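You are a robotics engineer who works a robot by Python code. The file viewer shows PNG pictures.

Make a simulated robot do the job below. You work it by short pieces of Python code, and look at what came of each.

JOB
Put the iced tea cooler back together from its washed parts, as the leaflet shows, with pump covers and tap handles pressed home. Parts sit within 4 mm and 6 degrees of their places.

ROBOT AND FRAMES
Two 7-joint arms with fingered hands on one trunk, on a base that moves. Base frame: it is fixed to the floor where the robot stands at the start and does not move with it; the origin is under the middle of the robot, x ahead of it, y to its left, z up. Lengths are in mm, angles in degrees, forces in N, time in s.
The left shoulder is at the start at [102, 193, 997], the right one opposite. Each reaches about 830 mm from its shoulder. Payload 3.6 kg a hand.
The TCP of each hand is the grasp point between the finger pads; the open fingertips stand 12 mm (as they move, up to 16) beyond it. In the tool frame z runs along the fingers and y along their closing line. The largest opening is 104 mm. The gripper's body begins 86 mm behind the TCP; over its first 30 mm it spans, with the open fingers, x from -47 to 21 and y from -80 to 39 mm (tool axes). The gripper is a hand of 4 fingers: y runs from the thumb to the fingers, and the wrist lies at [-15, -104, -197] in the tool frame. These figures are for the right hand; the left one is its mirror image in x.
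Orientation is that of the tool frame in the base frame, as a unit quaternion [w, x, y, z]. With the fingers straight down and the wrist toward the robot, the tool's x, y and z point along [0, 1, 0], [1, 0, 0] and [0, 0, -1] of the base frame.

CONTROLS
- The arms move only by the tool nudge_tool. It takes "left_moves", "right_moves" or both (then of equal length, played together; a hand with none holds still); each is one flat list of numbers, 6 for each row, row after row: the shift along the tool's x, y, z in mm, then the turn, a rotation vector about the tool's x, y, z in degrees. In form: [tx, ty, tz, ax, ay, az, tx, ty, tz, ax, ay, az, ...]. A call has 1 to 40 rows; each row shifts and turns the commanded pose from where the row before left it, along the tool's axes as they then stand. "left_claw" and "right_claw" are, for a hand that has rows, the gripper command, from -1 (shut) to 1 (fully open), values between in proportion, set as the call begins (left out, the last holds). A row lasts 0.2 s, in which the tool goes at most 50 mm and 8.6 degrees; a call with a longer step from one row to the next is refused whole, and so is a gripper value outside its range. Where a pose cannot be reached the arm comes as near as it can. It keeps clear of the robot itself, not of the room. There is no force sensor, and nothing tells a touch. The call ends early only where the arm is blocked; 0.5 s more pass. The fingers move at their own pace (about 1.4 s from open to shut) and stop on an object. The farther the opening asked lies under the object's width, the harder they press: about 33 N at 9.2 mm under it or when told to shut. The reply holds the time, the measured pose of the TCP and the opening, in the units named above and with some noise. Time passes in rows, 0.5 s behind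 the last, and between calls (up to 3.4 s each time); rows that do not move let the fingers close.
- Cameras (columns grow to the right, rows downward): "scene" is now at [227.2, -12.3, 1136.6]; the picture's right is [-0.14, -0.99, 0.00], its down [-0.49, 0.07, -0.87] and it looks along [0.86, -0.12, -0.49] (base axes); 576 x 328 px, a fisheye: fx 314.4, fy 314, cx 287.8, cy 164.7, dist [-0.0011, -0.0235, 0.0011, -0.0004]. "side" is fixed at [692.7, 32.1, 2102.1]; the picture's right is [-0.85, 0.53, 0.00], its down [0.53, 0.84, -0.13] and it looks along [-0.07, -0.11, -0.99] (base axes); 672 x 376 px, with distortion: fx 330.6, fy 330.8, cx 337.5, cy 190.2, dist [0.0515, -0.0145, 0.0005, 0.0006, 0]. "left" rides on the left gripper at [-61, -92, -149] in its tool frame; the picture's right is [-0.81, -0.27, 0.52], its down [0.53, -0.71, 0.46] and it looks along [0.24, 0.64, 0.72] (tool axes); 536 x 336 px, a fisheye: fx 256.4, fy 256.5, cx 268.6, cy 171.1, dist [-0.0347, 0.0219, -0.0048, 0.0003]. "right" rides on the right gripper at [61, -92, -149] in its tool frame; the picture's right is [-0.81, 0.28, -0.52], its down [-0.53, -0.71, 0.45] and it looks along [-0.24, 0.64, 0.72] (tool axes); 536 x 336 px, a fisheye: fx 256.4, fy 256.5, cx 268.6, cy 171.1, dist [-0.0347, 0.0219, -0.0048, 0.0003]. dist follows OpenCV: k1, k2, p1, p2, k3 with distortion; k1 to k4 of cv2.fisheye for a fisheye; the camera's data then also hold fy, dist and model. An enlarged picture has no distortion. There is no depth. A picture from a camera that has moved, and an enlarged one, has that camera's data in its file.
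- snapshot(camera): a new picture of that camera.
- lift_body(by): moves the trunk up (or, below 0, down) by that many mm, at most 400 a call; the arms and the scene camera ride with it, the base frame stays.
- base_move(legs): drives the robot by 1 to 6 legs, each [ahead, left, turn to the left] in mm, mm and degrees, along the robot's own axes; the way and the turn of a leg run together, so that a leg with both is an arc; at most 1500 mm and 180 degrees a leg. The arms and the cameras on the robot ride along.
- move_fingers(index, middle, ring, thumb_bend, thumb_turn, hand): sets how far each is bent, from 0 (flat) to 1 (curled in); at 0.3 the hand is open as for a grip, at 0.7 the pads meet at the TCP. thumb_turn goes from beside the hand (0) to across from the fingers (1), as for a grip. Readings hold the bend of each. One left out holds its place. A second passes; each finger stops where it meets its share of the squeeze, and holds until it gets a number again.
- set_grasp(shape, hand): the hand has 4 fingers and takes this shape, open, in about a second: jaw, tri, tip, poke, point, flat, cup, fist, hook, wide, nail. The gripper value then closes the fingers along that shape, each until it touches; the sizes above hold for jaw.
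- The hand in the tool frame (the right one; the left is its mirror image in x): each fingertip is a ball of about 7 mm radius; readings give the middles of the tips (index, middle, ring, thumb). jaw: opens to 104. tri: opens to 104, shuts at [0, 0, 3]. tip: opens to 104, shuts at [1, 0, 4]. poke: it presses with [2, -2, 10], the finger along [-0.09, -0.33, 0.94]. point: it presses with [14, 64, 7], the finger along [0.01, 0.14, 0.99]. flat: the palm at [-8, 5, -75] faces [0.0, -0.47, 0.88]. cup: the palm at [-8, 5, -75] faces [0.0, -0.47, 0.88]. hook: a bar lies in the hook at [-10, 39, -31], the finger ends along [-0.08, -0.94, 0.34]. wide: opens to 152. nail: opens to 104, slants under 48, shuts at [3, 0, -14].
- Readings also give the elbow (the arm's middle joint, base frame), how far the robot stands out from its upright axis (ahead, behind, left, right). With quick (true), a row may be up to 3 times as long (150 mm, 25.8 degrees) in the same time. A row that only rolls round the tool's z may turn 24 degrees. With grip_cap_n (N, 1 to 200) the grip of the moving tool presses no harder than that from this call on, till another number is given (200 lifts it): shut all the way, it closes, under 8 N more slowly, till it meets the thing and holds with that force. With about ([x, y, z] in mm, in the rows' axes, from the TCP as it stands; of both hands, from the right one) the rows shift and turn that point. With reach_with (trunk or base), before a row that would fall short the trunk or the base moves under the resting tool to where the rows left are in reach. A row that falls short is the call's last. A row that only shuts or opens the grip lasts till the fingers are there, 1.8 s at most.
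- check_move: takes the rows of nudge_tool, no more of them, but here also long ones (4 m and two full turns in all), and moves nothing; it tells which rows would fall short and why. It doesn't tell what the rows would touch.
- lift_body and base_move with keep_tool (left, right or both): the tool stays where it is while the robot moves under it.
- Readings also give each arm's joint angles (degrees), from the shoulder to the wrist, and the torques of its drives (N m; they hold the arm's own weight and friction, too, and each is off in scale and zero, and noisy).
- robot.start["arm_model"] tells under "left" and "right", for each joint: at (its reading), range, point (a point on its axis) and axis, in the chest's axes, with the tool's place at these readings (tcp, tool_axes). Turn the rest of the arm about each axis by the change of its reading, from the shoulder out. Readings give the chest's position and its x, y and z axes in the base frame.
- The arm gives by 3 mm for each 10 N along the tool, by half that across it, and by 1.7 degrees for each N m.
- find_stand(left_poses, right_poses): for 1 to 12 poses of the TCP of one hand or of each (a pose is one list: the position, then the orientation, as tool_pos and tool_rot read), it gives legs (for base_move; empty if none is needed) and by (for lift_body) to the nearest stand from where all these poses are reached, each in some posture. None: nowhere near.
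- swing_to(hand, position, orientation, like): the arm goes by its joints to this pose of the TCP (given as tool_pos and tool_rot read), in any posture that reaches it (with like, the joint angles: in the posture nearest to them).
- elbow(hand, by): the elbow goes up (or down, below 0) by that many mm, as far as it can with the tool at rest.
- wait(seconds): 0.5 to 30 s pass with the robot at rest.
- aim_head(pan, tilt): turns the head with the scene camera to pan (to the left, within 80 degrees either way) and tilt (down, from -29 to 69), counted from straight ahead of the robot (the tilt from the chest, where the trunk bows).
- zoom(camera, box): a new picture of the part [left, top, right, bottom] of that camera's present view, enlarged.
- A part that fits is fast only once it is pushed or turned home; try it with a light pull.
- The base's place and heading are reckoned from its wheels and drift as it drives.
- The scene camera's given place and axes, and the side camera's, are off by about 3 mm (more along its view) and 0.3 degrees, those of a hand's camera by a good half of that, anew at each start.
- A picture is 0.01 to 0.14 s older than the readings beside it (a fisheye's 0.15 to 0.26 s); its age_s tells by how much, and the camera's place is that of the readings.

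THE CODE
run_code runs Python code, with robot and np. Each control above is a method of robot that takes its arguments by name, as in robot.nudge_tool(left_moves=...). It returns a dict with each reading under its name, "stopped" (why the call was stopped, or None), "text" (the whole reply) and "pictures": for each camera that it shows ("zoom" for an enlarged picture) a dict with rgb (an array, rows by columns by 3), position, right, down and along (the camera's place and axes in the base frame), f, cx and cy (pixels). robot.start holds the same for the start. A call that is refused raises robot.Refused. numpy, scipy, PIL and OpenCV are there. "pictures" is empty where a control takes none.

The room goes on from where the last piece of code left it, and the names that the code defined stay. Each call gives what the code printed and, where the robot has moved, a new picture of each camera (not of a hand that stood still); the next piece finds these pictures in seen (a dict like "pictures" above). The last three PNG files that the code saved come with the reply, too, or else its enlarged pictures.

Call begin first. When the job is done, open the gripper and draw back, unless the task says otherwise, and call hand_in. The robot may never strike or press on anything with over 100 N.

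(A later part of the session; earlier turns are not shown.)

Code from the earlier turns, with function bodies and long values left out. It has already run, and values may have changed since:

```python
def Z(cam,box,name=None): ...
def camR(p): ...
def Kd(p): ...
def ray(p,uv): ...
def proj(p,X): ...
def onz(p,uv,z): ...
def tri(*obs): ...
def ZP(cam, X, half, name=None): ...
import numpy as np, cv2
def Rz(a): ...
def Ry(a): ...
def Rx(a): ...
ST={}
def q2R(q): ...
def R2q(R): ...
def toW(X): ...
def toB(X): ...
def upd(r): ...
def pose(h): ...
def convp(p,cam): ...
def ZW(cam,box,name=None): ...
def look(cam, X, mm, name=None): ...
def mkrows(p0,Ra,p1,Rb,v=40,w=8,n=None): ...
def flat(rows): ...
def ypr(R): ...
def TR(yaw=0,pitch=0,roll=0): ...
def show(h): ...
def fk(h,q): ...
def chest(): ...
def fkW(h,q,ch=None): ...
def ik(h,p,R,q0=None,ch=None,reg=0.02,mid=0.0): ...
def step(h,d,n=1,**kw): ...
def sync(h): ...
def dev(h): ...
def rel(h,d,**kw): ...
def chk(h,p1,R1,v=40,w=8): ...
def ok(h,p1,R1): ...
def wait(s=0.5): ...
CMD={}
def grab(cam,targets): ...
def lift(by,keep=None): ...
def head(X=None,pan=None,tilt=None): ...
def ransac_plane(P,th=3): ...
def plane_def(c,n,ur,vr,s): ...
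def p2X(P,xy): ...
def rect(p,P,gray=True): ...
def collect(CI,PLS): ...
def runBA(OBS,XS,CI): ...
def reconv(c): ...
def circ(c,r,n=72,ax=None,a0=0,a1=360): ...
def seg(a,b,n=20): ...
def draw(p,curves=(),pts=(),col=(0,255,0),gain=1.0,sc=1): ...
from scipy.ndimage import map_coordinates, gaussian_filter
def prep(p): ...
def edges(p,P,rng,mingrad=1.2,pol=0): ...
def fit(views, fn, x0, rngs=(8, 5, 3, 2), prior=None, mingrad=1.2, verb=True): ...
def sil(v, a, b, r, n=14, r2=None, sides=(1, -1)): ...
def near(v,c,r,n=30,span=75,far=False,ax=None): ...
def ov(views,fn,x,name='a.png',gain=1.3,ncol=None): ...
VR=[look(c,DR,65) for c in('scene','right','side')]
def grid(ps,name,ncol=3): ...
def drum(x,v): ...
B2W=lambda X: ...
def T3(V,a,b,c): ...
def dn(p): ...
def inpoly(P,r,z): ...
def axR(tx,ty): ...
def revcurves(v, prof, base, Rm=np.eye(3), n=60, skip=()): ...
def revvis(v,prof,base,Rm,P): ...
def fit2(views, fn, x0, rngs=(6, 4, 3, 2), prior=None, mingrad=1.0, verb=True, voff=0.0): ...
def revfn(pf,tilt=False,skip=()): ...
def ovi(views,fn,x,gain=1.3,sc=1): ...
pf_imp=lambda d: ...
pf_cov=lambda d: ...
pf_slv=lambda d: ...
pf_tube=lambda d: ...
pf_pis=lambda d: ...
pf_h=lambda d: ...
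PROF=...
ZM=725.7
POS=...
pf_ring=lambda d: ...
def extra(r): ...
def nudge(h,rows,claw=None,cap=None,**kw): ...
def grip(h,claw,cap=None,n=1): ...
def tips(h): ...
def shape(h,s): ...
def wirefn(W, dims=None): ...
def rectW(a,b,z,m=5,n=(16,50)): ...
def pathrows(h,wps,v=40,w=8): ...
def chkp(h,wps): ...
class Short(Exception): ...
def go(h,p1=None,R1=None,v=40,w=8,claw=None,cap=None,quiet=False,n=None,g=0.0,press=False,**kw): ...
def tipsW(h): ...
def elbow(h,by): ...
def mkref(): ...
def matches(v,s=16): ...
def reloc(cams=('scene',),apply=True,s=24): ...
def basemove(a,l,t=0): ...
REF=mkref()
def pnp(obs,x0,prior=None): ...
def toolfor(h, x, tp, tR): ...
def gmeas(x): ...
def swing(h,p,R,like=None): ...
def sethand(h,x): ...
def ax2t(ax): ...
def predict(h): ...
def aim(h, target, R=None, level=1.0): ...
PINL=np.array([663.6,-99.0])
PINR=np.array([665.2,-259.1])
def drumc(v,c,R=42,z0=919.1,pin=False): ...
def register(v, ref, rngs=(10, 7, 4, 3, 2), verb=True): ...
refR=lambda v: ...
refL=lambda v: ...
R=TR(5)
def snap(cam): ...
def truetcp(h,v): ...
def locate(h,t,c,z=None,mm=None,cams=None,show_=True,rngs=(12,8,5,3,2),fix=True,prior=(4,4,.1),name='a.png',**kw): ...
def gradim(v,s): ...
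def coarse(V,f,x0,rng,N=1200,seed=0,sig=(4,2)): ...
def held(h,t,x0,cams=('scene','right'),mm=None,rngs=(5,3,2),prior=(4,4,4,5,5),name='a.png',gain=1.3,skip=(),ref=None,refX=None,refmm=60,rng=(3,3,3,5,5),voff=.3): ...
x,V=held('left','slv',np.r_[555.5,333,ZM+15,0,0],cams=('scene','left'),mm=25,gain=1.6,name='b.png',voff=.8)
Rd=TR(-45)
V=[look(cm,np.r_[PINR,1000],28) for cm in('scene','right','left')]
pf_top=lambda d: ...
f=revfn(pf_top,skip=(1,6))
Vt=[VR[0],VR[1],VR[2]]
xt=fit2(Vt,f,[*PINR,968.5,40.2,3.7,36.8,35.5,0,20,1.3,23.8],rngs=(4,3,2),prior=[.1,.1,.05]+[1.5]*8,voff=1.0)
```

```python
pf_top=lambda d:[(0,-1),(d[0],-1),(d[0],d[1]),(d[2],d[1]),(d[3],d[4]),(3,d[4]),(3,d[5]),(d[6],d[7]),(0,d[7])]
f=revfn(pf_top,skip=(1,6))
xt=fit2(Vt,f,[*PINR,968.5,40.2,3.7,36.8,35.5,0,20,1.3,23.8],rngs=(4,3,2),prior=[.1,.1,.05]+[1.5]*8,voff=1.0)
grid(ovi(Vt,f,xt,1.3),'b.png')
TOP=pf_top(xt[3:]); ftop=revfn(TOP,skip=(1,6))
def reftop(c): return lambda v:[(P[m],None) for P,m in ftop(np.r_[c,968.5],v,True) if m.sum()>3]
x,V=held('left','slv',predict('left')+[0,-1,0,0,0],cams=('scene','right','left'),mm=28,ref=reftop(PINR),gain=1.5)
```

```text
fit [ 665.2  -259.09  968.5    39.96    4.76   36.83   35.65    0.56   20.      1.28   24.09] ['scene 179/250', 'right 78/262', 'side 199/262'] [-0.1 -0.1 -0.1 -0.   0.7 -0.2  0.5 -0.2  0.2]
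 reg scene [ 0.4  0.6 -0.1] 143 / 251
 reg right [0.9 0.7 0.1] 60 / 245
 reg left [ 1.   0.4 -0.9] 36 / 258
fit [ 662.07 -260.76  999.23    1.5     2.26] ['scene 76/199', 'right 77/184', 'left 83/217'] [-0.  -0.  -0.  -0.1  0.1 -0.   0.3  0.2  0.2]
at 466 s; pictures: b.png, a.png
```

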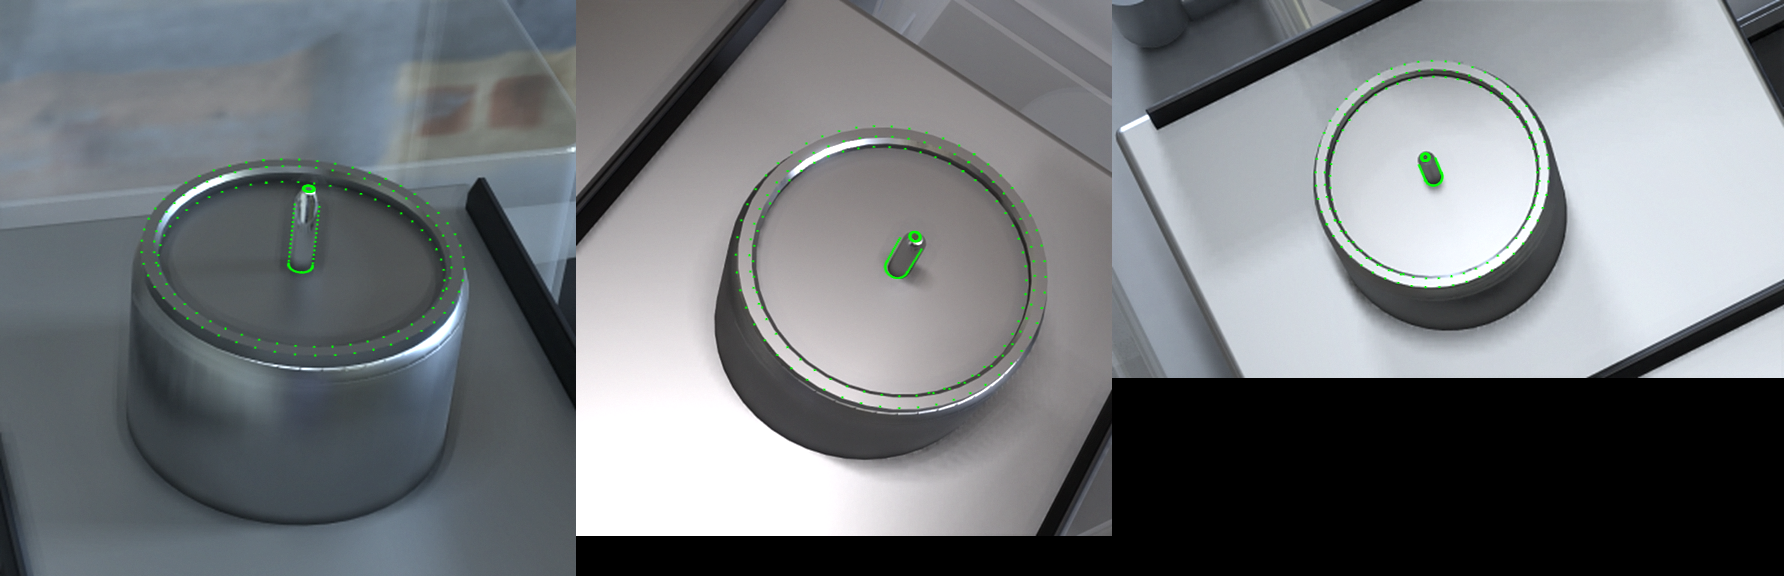

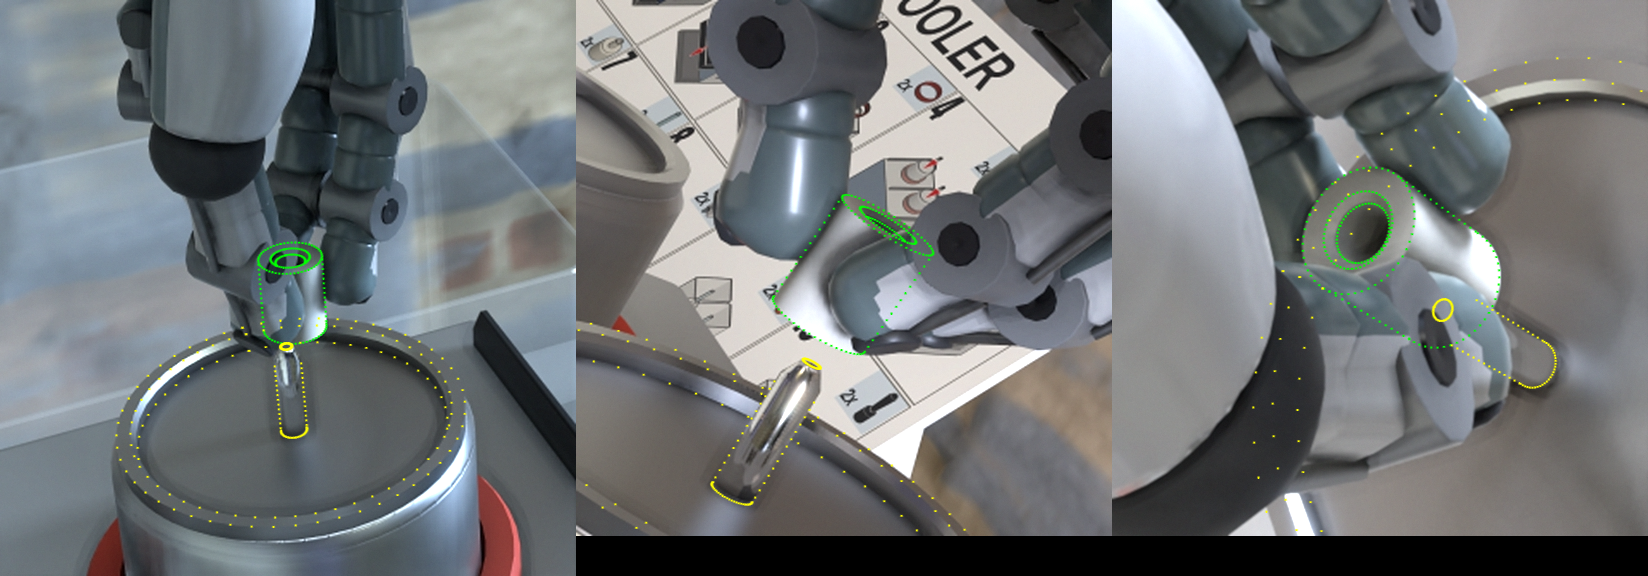

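```python
def register(v,ref,rngs=(4,3,2),verb=True):
    C=ref(v); fn=lambda x,vv,vis:[(P+x,m) for P,m in C]
    x=coarse([v],fn,[0,0,0],[2.5,2.5,2.5],N=500,sig=(3,1.5))
    d=np.mean(np.concatenate([P for P,m in C]),0)-v['position']; d/=np.linalg.norm(d); x=x-0.8*d*(x@d)
    x=fit2([v],fn,x,rngs=rngs,prior=[1,1,1],verb=False)
    v['position']=v['position']-x
    E=[edges(v,P,2) for P,m in C]; n=sum(((abs(((proj(v,P)-e)*nn).sum(1))<1.2)&o).sum() for (P,m),(e,nn,o) in zip(C,E))
    if verb: print(' reg',v['cam'],x.round(1),n,'/',sum(len(P) for P,m in C))
    return x
sethand('left',x)
go('left',*aim('left',np.r_[PINR,995.5]),v=2,w=1); wait()
x,V=held('left','slv',predict('left'),cams=('scene','right','left'),mm=28,ref=reftop(PINR),gain=1.5,rng=(2,2,2,3,3)); sethand('left',x)
```

```text
left p [ 664.3 -258.3 1011.8] ypr [-45.08  -2.58   0.42] w 6.4 elb [ 466.   84. 1148.] q [123, 6, -79, 75, 72, -65, 26]
   dev [-0.5 -0.2 -0. ] [-0.06  0.2  -0.05]
 reg scene [ 0.4  0.6 -0.1] 141 / 251
 reg right [0.3 0.4 0.3] 66 / 245
 reg left [-0.6  0.8 -0. ] 39 / 257
fit [ 665.39 -258.57  996.1     0.5    -1.39] ['scene 72/201', 'right 88/187', 'left 72/218'] [ 0.  -0.   0.  -0.1  0.  -0.2  0.   0.1  0. ]
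at 468 s; pictures: scene, left, side, a.png
```

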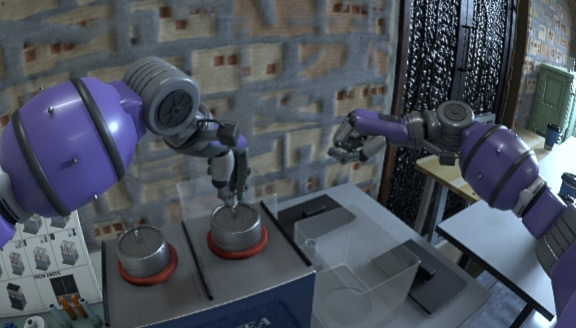

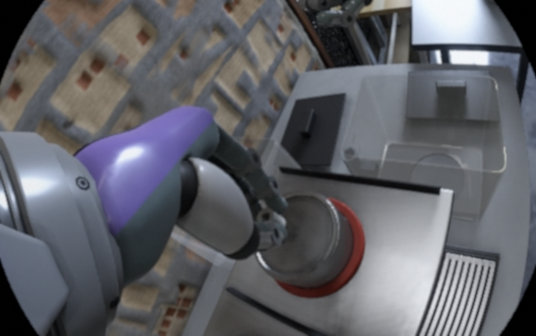

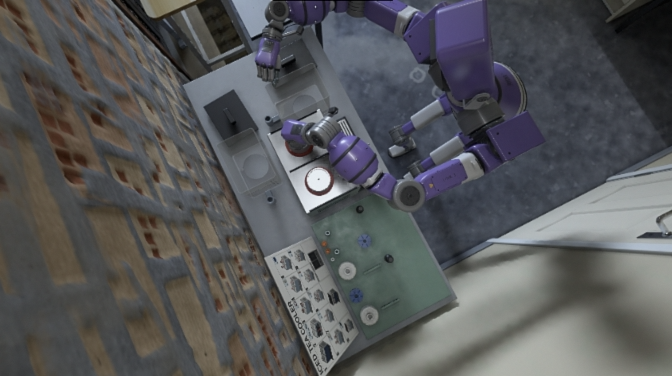

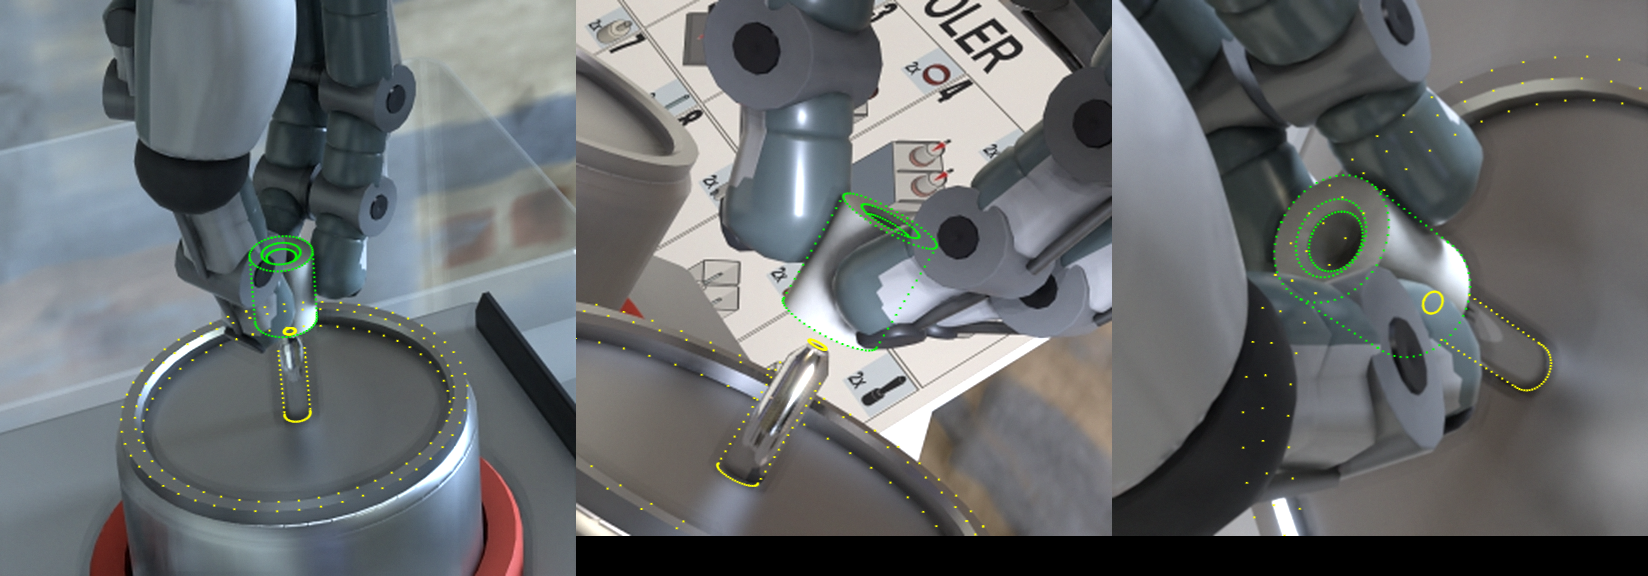

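```python
go('left',*aim('left',np.r_[PINR,993.5],level=.5),v=1.5,w=1,quiet=True)
rel('left',(0,0,-9),v=1.5,press=True); wait()
x,V=held('left','slv',predict('left'),cams=('scene','right','left'),mm=28,ref=reftop(PINR),gain=1.5,rng=(2,2,3,4,4),name='b.png')
assert x[2]<988 and np.linalg.norm(x[:2]-PINR)<1.5
rel('left',(0,0,-(x[2]-972)),v=2,press=True)
grip('left',-0.45,n=2); rel('left',(0,0,45),v=10); wait()
x,V=held('left','slv',np.r_[PINR,969,0,0],cams=('scene','right'),mm=28,ref=reftop(PINR),gain=1.5,rng=(1,1,3,2,2))
```

```text
left p [ 664.7 -258.3  999.3] ypr [-44.96  -2.24  -0.19] w 6.9 elb [ 466.   84. 1140.] q [121, 6, -80, 75, 72, -64, 26]
   dev [-0.1  0.2 -0.9] [-0.01  0.17  0.04]
 reg scene [-0.8  1.6 -1.6] 59 / 251
 reg right [0.7 0.  0.2] 86 / 245
 reg left [-0.1 -0.1  0.1] 31 / 258
fit [ 665.06 -258.73  983.88   -0.98    0.68] ['scene 32/200', 'right 89/187', 'left 65/217'] [-0.  -0.   0.   0.  -0.   0.  -0.   0.1 -0. ]
left p [ 664.4 -257.8  987.3] ypr [-45.18  -2.24  -0.19] w 5.9 elb [ 465.   89. 1133.] q [120, 6, -80, 75, 70, -64, 26]
   dev [-0.4  0.8 -1. ] [-0.    0.17 -0.18]
left p [ 664.6 -257.4 1032.7] ypr [-44.96  -2.35  -0.23] w 28.0 elb [ 465.   80. 1153.] q [124, 5, -77, 72, 74, -68, 24]
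   dev [-0.2  1.2 -0.6] [-0.11  0.12  0.04]
 reg scene [ 0.4  0.7 -0.1] 141 / 251
 reg right [0.7 0.3 0.3] 110 / 245
fit [ 664.9  -259.15  969.32   -0.24    0.11] ['scene 128/202', 'right 136/190'] [-0.  0. -0.  0. -0.  0.]
at 476 s; pictures: scene, left, side, b.png, a.png
```

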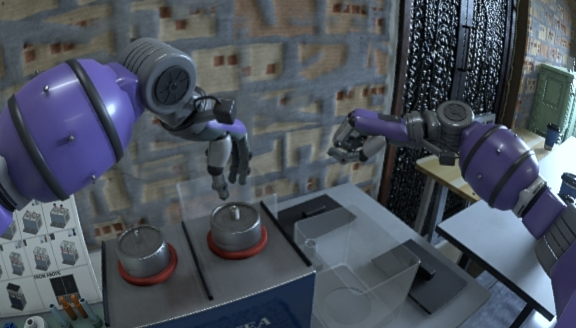

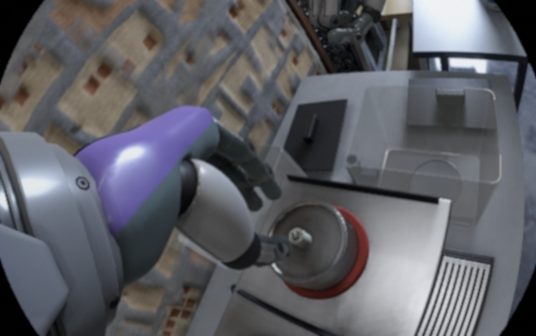

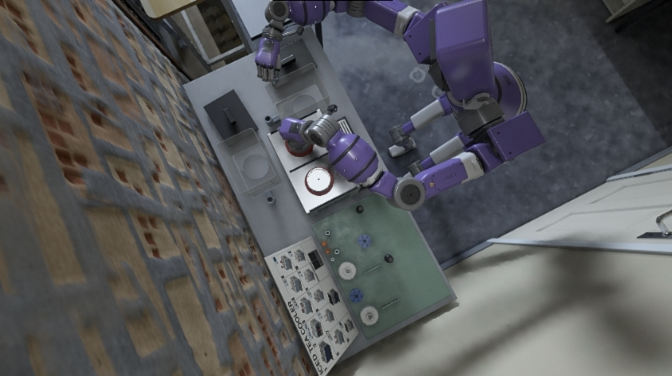

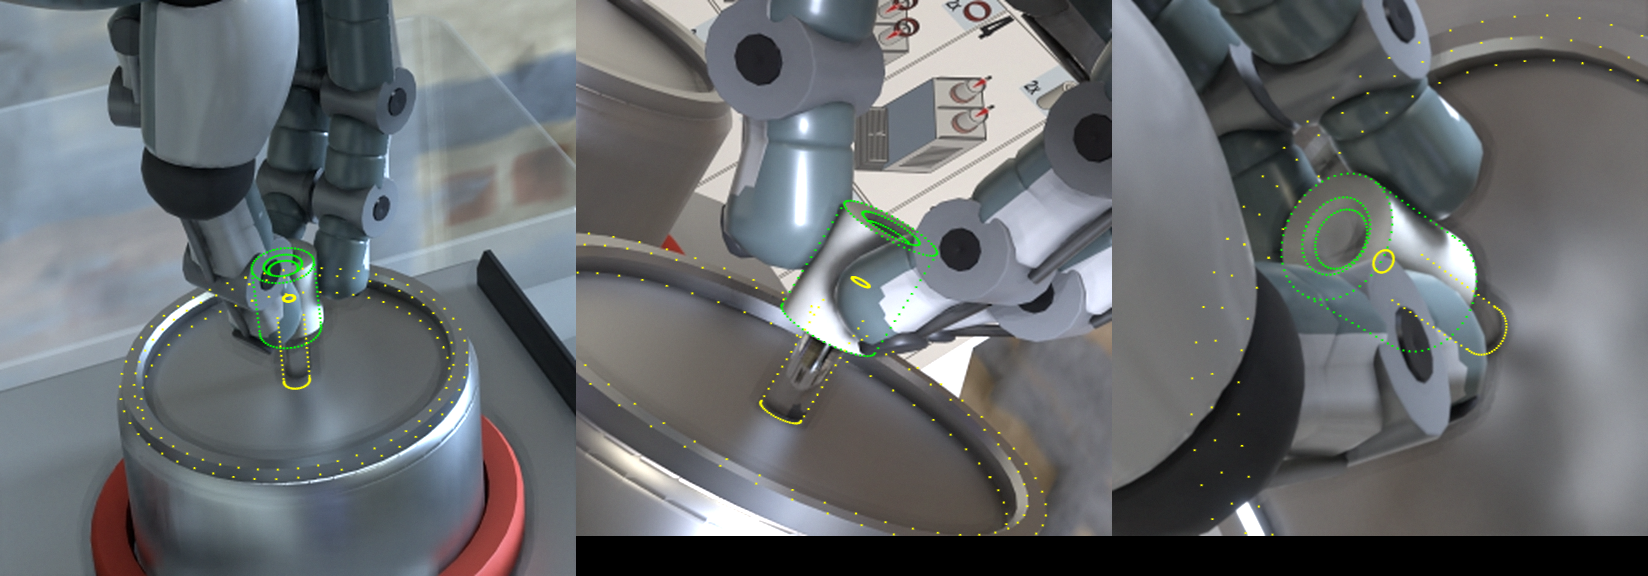

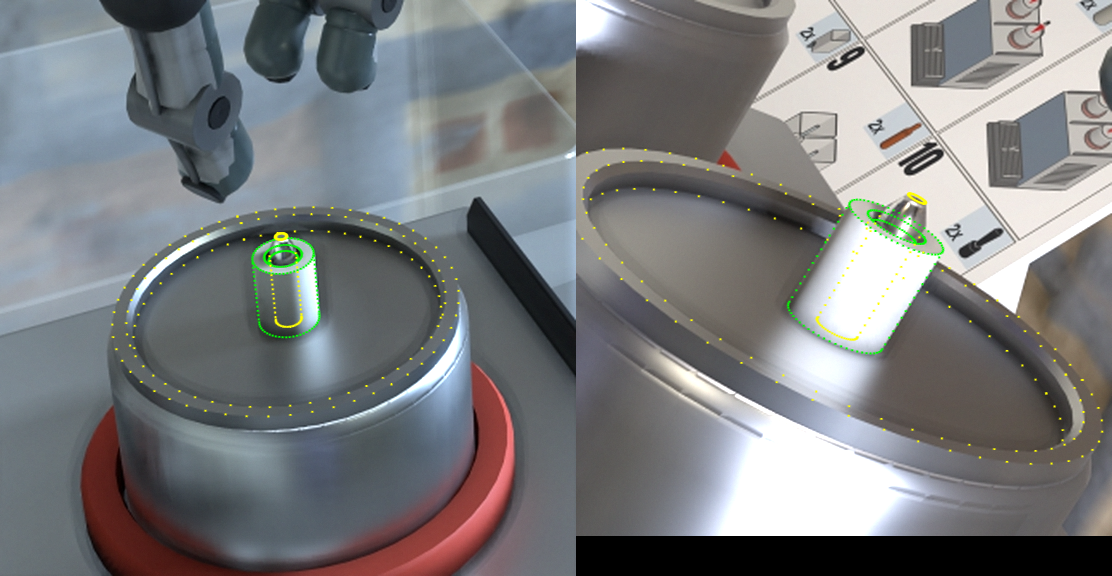

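```python
def register(v,ref,rngs=(4,3,2),verb=True):
    C=ref(v); fn=lambda x,vv,vis:[(P+x,m) for P,m in C]; s=0.9 if v['cam']=='scene' else 2.5
    x=coarse([v],fn,[0,0,0],[s,s,s],N=500,sig=(3,1.5) if s>1 else (1.5,1.5)) if s>1 else np.array([.3,.45,.1])
    d=np.mean(np.concatenate([P for P,m in C]),0)-v['position']; d/=np.linalg.norm(d); x=x-0.8*d*(x@d)
    x=fit2([v],fn,x,rngs=rngs if s>1 else (3,2),prior=[1,1,1] if s>1 else [.4,.4,.4],verb=False)
    v['position']=v['position']-x
    E=[edges(v,P,2) for P,m in C]; n=sum(((abs(((proj(v,P)-e)*nn).sum(1))<1.2)&o).sum() for (P,m),(e,nn,o) in zip(C,E))
    if verb: print(' reg',v['cam'],x.round(1),n,'/',sum(len(P) for P,m in C))
    return x
go('left',(660,-100,1040),TR(-30),quiet=True)
go('left',(680,170,1000),TR(-25),quiet=True,g=.3)
lift(-70,'both')
R=TR(-25,0,-8); c=np.array(POS['slv2']); pg=np.r_[c,736]-3.5*R[:,2]-1.0*R[:,1]
print(chkp('left',[(pg+[0,0,120],R),(pg,R),(pg+[0,0,120],R),((660,100,1030),R),(np.r_[PINL,1030],TR(-35,0,-8)),(np.r_[PINL,985],None)]))
grip('left',-0.52)
go('left',pg+[0,0,140],R,g=.4,quiet=True)
go('left',pg+[0,0,90],R,v=20,g=.3); head(np.r_[c,760]); print(tips('left').tolist())
V=[look('side',np.r_[c,790],70),look('scene',np.r_[c,800],80),look('left',np.r_[c,770],60)]
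grid([draw(v,[],tipsW('left'),gain=1.4) for v in V],'a.png')
```

```text
left p [ 661.5  -96.3 1039.3] ypr [-29.97  -0.1   -0.05] w 28.0 elb [ 436.  212. 1162.] q [126, 29, -77, 94, 74, -74, 36]
   dev [ 1.5  3.7 -0.7] [-0.1  -0.06  0.03]
chest [ 147.15 -109.88 1078.8 ] [-296.0, 240.0]
every row is in reach
left p [750.1 178.8 830.1] ypr [-25.12  -0.22  -7.51] w 26.0 elb [ 385.  300. 1011.] q [109, 48, -70, 63, 93, -58, -14]
   dev [-0.  -0.5  0.6] [ 0.35 -0.41 -0.12]
[[-8.9, 18.8, 4.0], [8.6, 19.8, 3.8], [25.0, -6.6, -55.3], [0.2, -20.3, 3.1]]
at 486 s; pictures: scene, left, side, a.png
```

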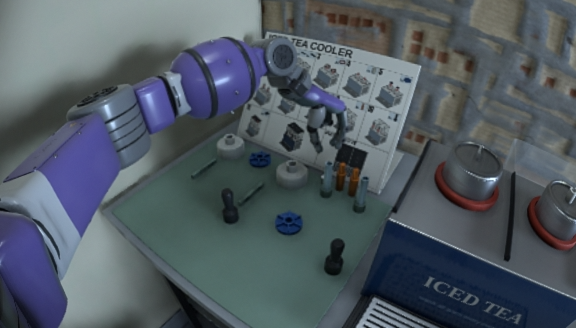

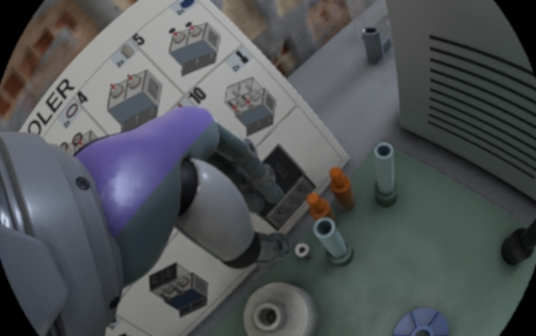

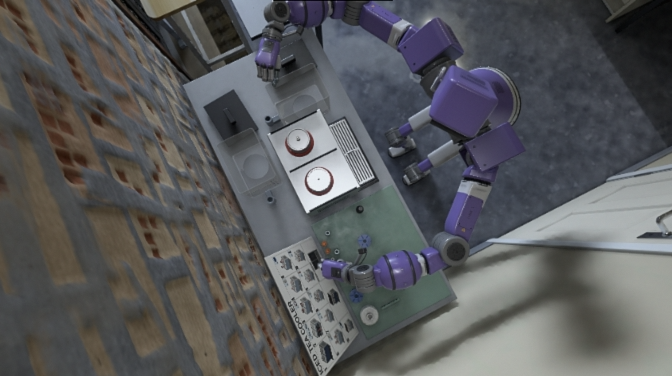

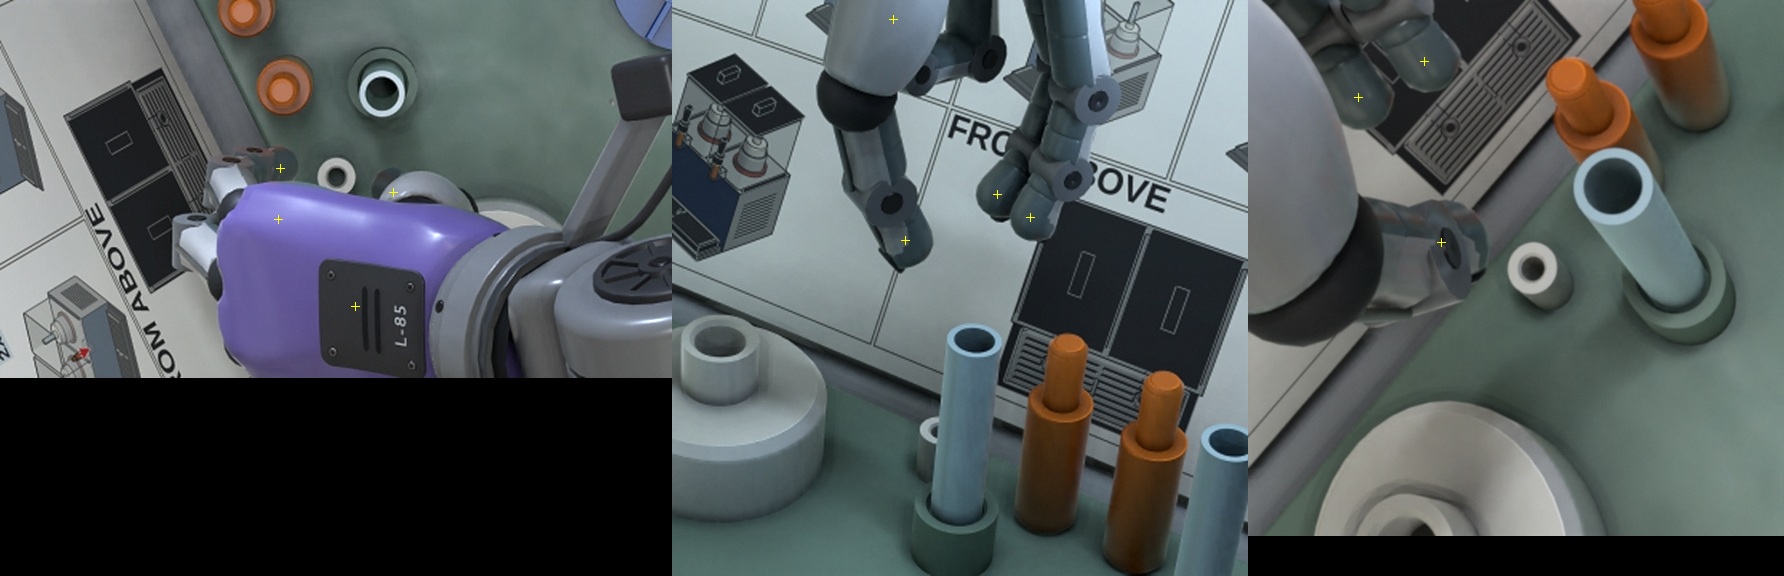

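```python
Pl=REF[0][0]
for n,uv,z in[('midPIP',(172,222),866),('midPIP2',(174,262),866),('idxPIP',(205,160),862),('ring',(222,345),880)]:
    X=onz(V[0],uv,z); Xf=X-[0,0,90]; print(n,X,'tool',pose('left')[1].T@(X-pose('left')[0]),'dist',(Xf-Pl['c'])@Pl['n'])
print('idxPIP',tri((V[0],(229,160)),(V[1],(1097-672,101))),'idxDIP',tri((V[0],(258,151)),(V[1],(1075-672,180))))
```

```text
midPIP [801.1  159.81 866.  ] tool [ -0.    54.38 -36.2 ] dist 12.583018266613873
midPIP2 [806.28 171.94 866.  ] tool [ 13.06  53.91 -37.92] dist 8.013671939764674
idxPIP [782.46 146.52 862.  ] tool [-19.26  43.13 -29.67] dist 26.81651441816685
ring [802.49 202.34 880.  ] tool [ 36.93  37.63 -55.25] dist 18.075821926251564
idxPIP (array([774.7, 150.3, 866.3]), array([0.4, 0.4])) idxDIP (array([766.7, 151.8, 842.8]), array([0.9, 0.9]))
at 486 s; pictures: none, as the robot has not moved
```

```python
def locate(h,t,c,z=None,mm=None,cams=None,show_=True,rngs=(5,3,2),fix=True,prior=(4,4,.1),name='a.png',rng=(3,3,.1),**kw):
    z=ZM if z is None else z; H=max(p[1] for p in PROF[t]); Rr=max(p[0] for p in PROF[t]); X=np.r_[c[:2],z+H/2]; mm=mm or max(Rr,H/2)*1.25+8
    V=[look(cm,X,mm) for cm in (cams or('scene',h))]; f=revfn(PROF[t],skip=(0,1) if t=='tube' else ())
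    if [v['cam'] for v in V]==[h]:   # place known: only find the hand
        x=fit2(V,f,coarse(V,f,np.r_[c[:2],z],[3,3,.1]),rngs=rngs,prior=[4,4,.1]); V[0]['sh']=np.r_[c[:2],z]-x; x=np.r_[c[:2],z]
    else:
        x=coarse([v for v in V if v['cam']!=h],f,np.r_[c[:2],z],rng)
        for v in V:
            if v['cam']==h: v['position']=v['position']-(coarse([v],f,x,[2.5,2.5,.1])-x)
        x=fit2(V,f,x,rngs=rngs,prior=list(prior),voff=.8,**kw)
    if show_: grid([draw(dict(v,rgb=i),[],tipsW(h)) for v,i in zip(V,ovi(V,f,x,1.6))],name)
    for v in V:
        if v['cam']==h:
            e=truetcp(h,v)-CMD[h][0]; print(' true-cmd',e.round(1),'read-cmd',dev(h)[0].round(1))
            if fix: CMD[h]=(CMD[h][0]+0.8*e*[1,1,.6],CMD[h][1])
    return x
go('left',pg+[0,0,50],R,v=10,g=.3); wait()
x=locate('left','slv',c,mm=25,cams=('left',),show_=False)
go('left',pg+[0,0,15],R,v=8); wait()
x=locate('left','slv',c,mm=25,cams=('left',),name='b.png')
go('left',pg,R,v=4)
grip('left',-0.9,cap=7); grip('left',-0.9,n=3); print(ST['left_gripper_width'],tips('left').tolist())
rel('left',(0,0,15),v=4); wait(); print(ST['left_gripper_width'],tips('left').tolist())
V=[look('side',np.r_[c,790],70),look('scene',np.r_[c,780],70),look('left',np.r_[c,750],25)]
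grid([draw(v,[],tipsW('left'),gain=1.4) for v in V],'a.png')
```

```text
left p [751.3 180.6 788.2] ypr [-25.14   0.11  -8.11] w 26.0 elb [388. 291. 996.] q [105, 46, -69, 60, 93, -55, -17]
   dev [ 1.2  1.3 -1.3] [-0.05  0.15 -0.14]
fit [751.69 179.14 725.7 ] ['left 91/218'] []
 true-cmd [ 0.  -1.1  0.9] read-cmd [ 0.5  1.2 -1.2]
left p [748.7 179.3 754.2] ypr [-25.14   0.06  -8.01] w 26.0 elb [386. 288. 986.] q [102, 46, -71, 58, 95, -51, -20]
   dev [-1.4  0.1 -0.3] [ 0.02  0.06 -0.14]
fit [749.32 179.75 725.69] ['left 102/218'] []
 true-cmd [-0.3 -0.8 -0.2] read-cmd [-1.7  0.6 -0.5]
left p [747.7 179.6 740.4] ypr [-25.14   0.11  -8.11] w 26.0 elb [388. 286. 979.] q [101, 45, -71, 56, 95, -50, -21]
   dev [-2.4  0.4  0.9] [-0.05  0.15 -0.14]
9.5 [[-8.2, 9.6, 3.2], [9.4, 10.2, 3.1], [24.7, -5.6, -63.9], [-0.3, -10.8, 2.1]]
left p [748.8 180.2 754.4] ypr [-25.14   0.06  -8.01] w 9.5 elb [387. 286. 982.] q [102, 45, -70, 58, 95, -51, -20]
   dev [-1.3  1.  -0.1] [ 0.02  0.06 -0.14]
10.1 [[-7.8, 10.9, 3.8], [9.4, 10.2, 3.1], [25.3, -4.4, -64.0], [0.0, -11.0, 2.4]]
at 495 s; pictures: scene, left, side, b.png, a.png
```

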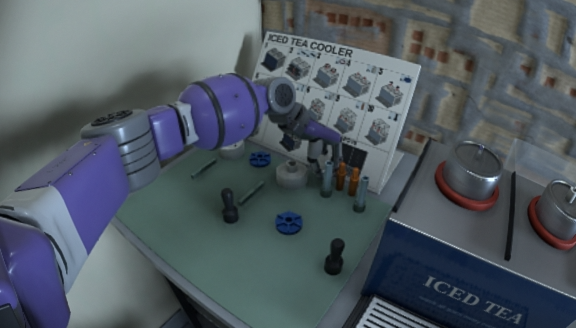

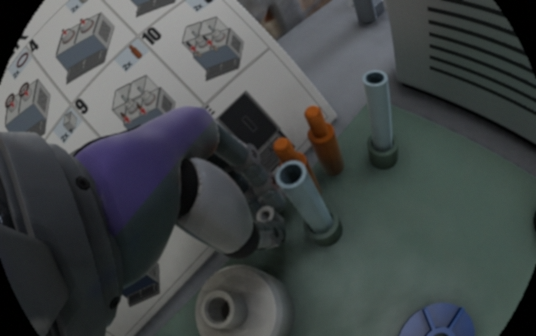

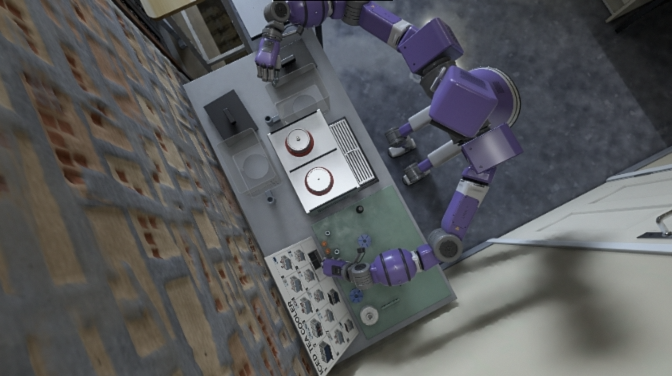

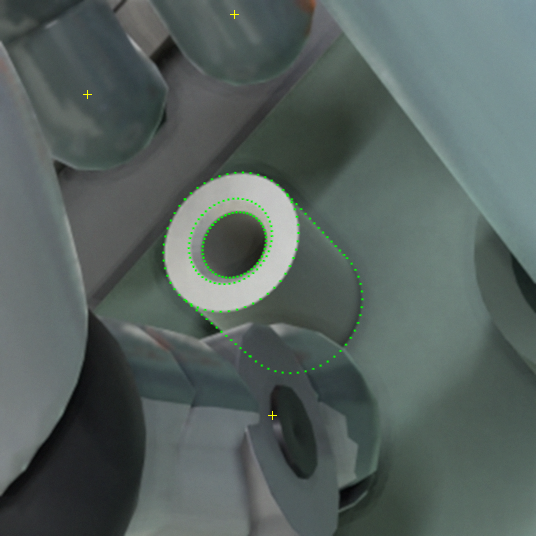

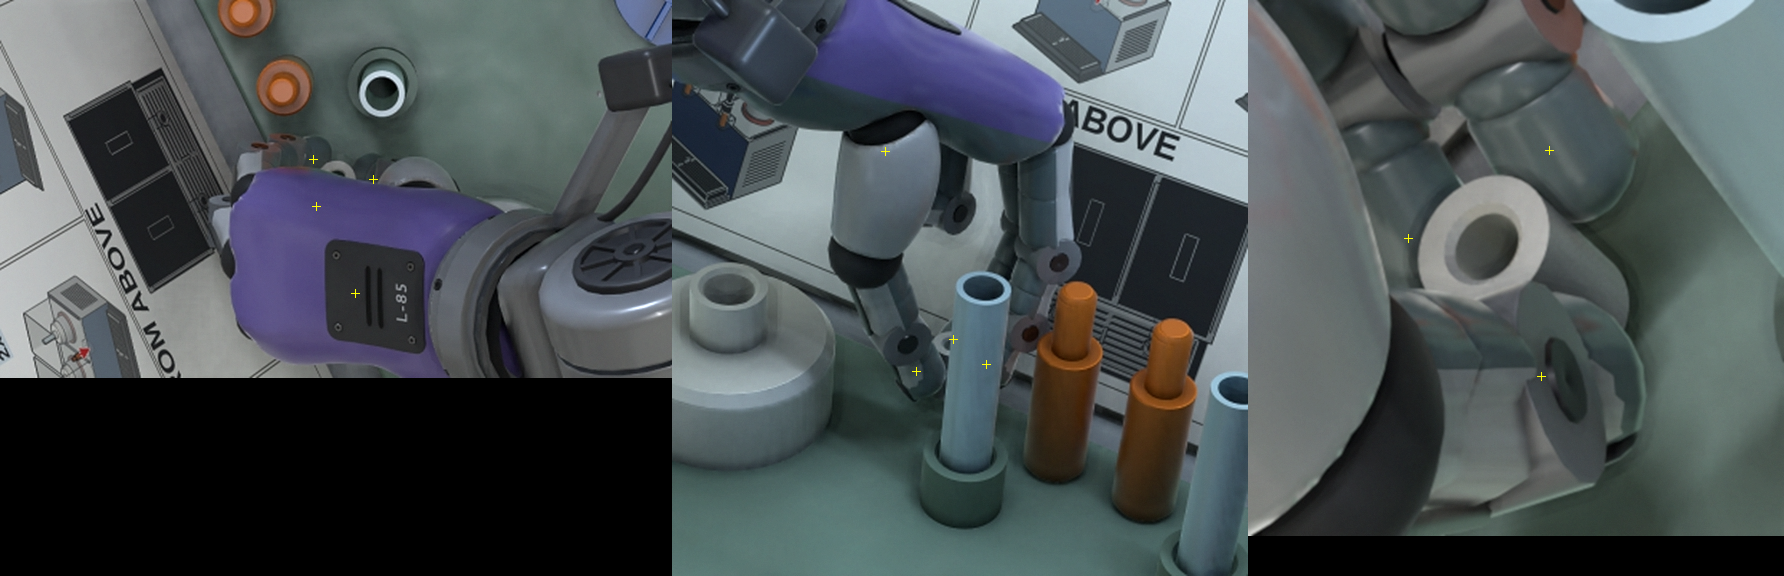

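```python
sethand('left',np.r_[c,ZM+14.5,0,0])
rel('left',(0,0,95),v=12,quiet=True)
go('left',(700,150,1030),v=35,quiet=True)
Rd=TR(-35,0,-8)
go('left',np.r_[PINL,1030],Rd,v=40,g=.3)
go('left',*aim('left',np.r_[PINL,999],level=0),v=8)
head(np.r_[PINL,990])
x,V=held('left','slv',predict('left'),cams=('scene','right','left'),mm=28,ref=reftop(PINL),gain=1.5,rng=(3,3,3,8,8)); sethand('left',x)
```

```text
left p [ 662.   -98.4 1029.5] ypr [-34.68  -0.19  -7.79] w 8.6 elb [ 441.  215. 1112.] q [131, 30, -71, 88, 86, -75, 28]
   dev [-1.6  0.6 -0.5] [ 0.06 -0.28  0.32]
left p [ 661.4  -96.4 1013.5] ypr [-34.67  -0.3   -7.84] w 8.2 elb [ 445.  218. 1103.] q [129, 31, -72, 90, 84, -74, 28]
   dev [-1.6  1.7  0.2] [-0.06 -0.25  0.23]
 reg scene [0.2 0.3 0.1] 127 / 247
 reg right [-0.5  0.5 -0.1] 104 / 238
 reg left [-0.3 -0.5 -0.1] 29 / 261
fit [662.64 -99.52 998.04  -6.52   5.56] ['scene 95/194', 'right 76/165', 'left 88/218'] [ 0.   0.   0.  -0.   0.  -0.1 -0.1 -0.1 -0.1]
at 503 s; pictures: scene, left, side, a.png
```

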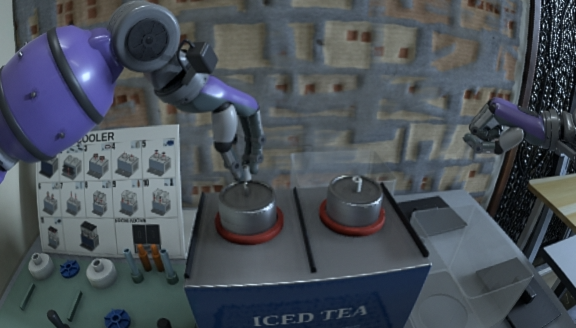

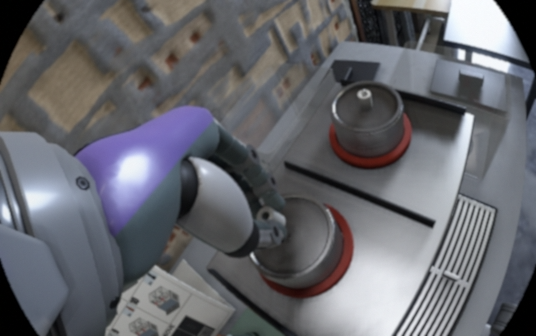

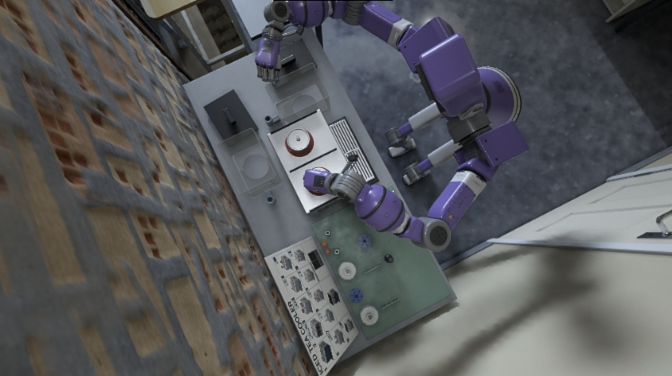

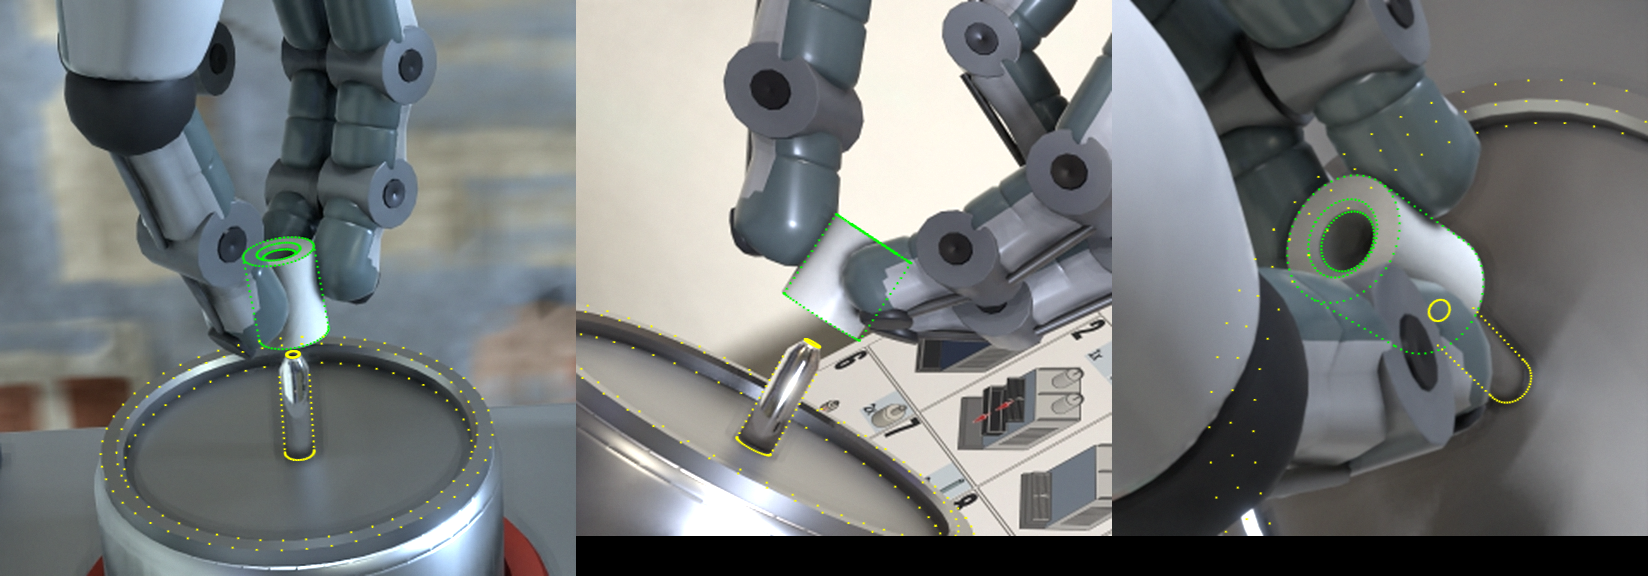

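```python
def servo(h,t,target,tol=0.6,tilt_tol=2.0,it=4,**kw):
    target=np.array(target,float)
    for i in range(it):
        go(h,*aim(h,target,level=1.0 if i==0 else 0.6),v=2.5,w=1.5,quiet=True); wait()
        x,V=held(h,t,predict(h),**kw); sethand(h,x)
        if np.linalg.norm(x[:2]-target[:2])<tol and np.linalg.norm(x[3:])<tilt_tol: break
    return x,V
kw=dict(cams=('scene','right','left'),mm=28,ref=reftop(PINL),gain=1.5,rng=(2,2,2,4,4))
x,V=servo('left','slv',np.r_[PINL,996],name='c.png',**kw)
assert np.linalg.norm(x[:2]-PINL)<1
rel('left',np.r_[0.5*(PINL-x[:2]),-11],v=1.5,press=True); wait()
x,V=held('left','slv',predict('left'),name='b.png',**kw)
assert x[2]<988 and np.linalg.norm(x[:2]-PINL)<1.5
rel('left',(0,0,-(x[2]-972)),v=2,press=True)
grip('left',-0.45,n=2); rel('left',(0,0,45),v=10); wait()
x,V=held('left','slv',np.r_[PINL,969,0,0],cams=('scene','right'),mm=28,ref=reftop(PINL),gain=1.5,rng=(1,1,3,2,2))
```

```text
reg scene [0.1 0.2 0.1] 123 / 247
 reg right [-0.6  0.3 -0.1] 114 / 238
 reg left [ 0.2 -0.5 -0.2] 46 / 260
fit [ 662.84 -100.01  996.36   -0.28    0.48] ['scene 79/198', 'right 94/175', 'left 77/218'] [-0.  -0.  -0.  -0.1  0.   0.   0.1  0.1  0.1]
 reg scene [0.1 0.3 0.1] 116 / 247
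 reg right [-0.7  0.2 -0. ] 119 / 238
 reg left [-0.5  0.1 -0.1] 34 / 258
fit [663.18 -98.91 995.45  -0.31   0.11] ['scene 92/198', 'right 85/176', 'left 78/218'] [-0.  -0.  -0.  -0.2  0.1  0.1  0.3  0.5  0.2]
left p [ 663.2  -98.9 1000.6] ypr [-34.69  -1.01   0.54] w 8.6 elb [ 446.  214. 1110.] q [130, 30, -75, 94, 77, -75, 31]
   dev [-0.2 -0.6  0.7] [-0.28  0.22  0.29]
 reg scene [0.2 0.3 0.2] 109 / 247
 reg right [-0.5  0.5 -0.1] 128 / 238
 reg left [0.3 0.8 0.3] 27 / 258
fit [662.45 -99.07 985.96  -0.68   4.49] ['scene 79/196', 'right 66/172', 'left 84/214'] [-0.  -0.  -0.1  0.   0.1  0.3  0.4  0.3  0.4]
left p [663.3 -97.5 987.2] ypr [-34.79  -1.1    0.75] w 8.6 elb [ 446.  215. 1100.] q [128, 30, -75, 96, 75, -74, 32]
   dev [-0.1  0.9  1.3] [-0.16  0.02  0.18]
left p [ 661.4  -96.9 1030.4] ypr [-34.69  -0.95   0.7 ] w 28.5 elb [ 446.  208. 1122.] q [133, 29, -74, 92, 79, -77, 30]
   dev [-2.1  1.5 -0.5] [-0.12  0.18  0.29]
 reg scene [0.2 0.3 0.1] 116 / 247
 reg right [-0.4  0.6 -0.1] 123 / 238
fit [663.45 -98.88 969.32  -0.11   0.1 ] ['scene 135/200', 'right 94/185'] [-0.   0.  -0.   0.  -0.   0.1]
at 514 s; pictures: scene, left, side, c.png, b.png, a.png
```

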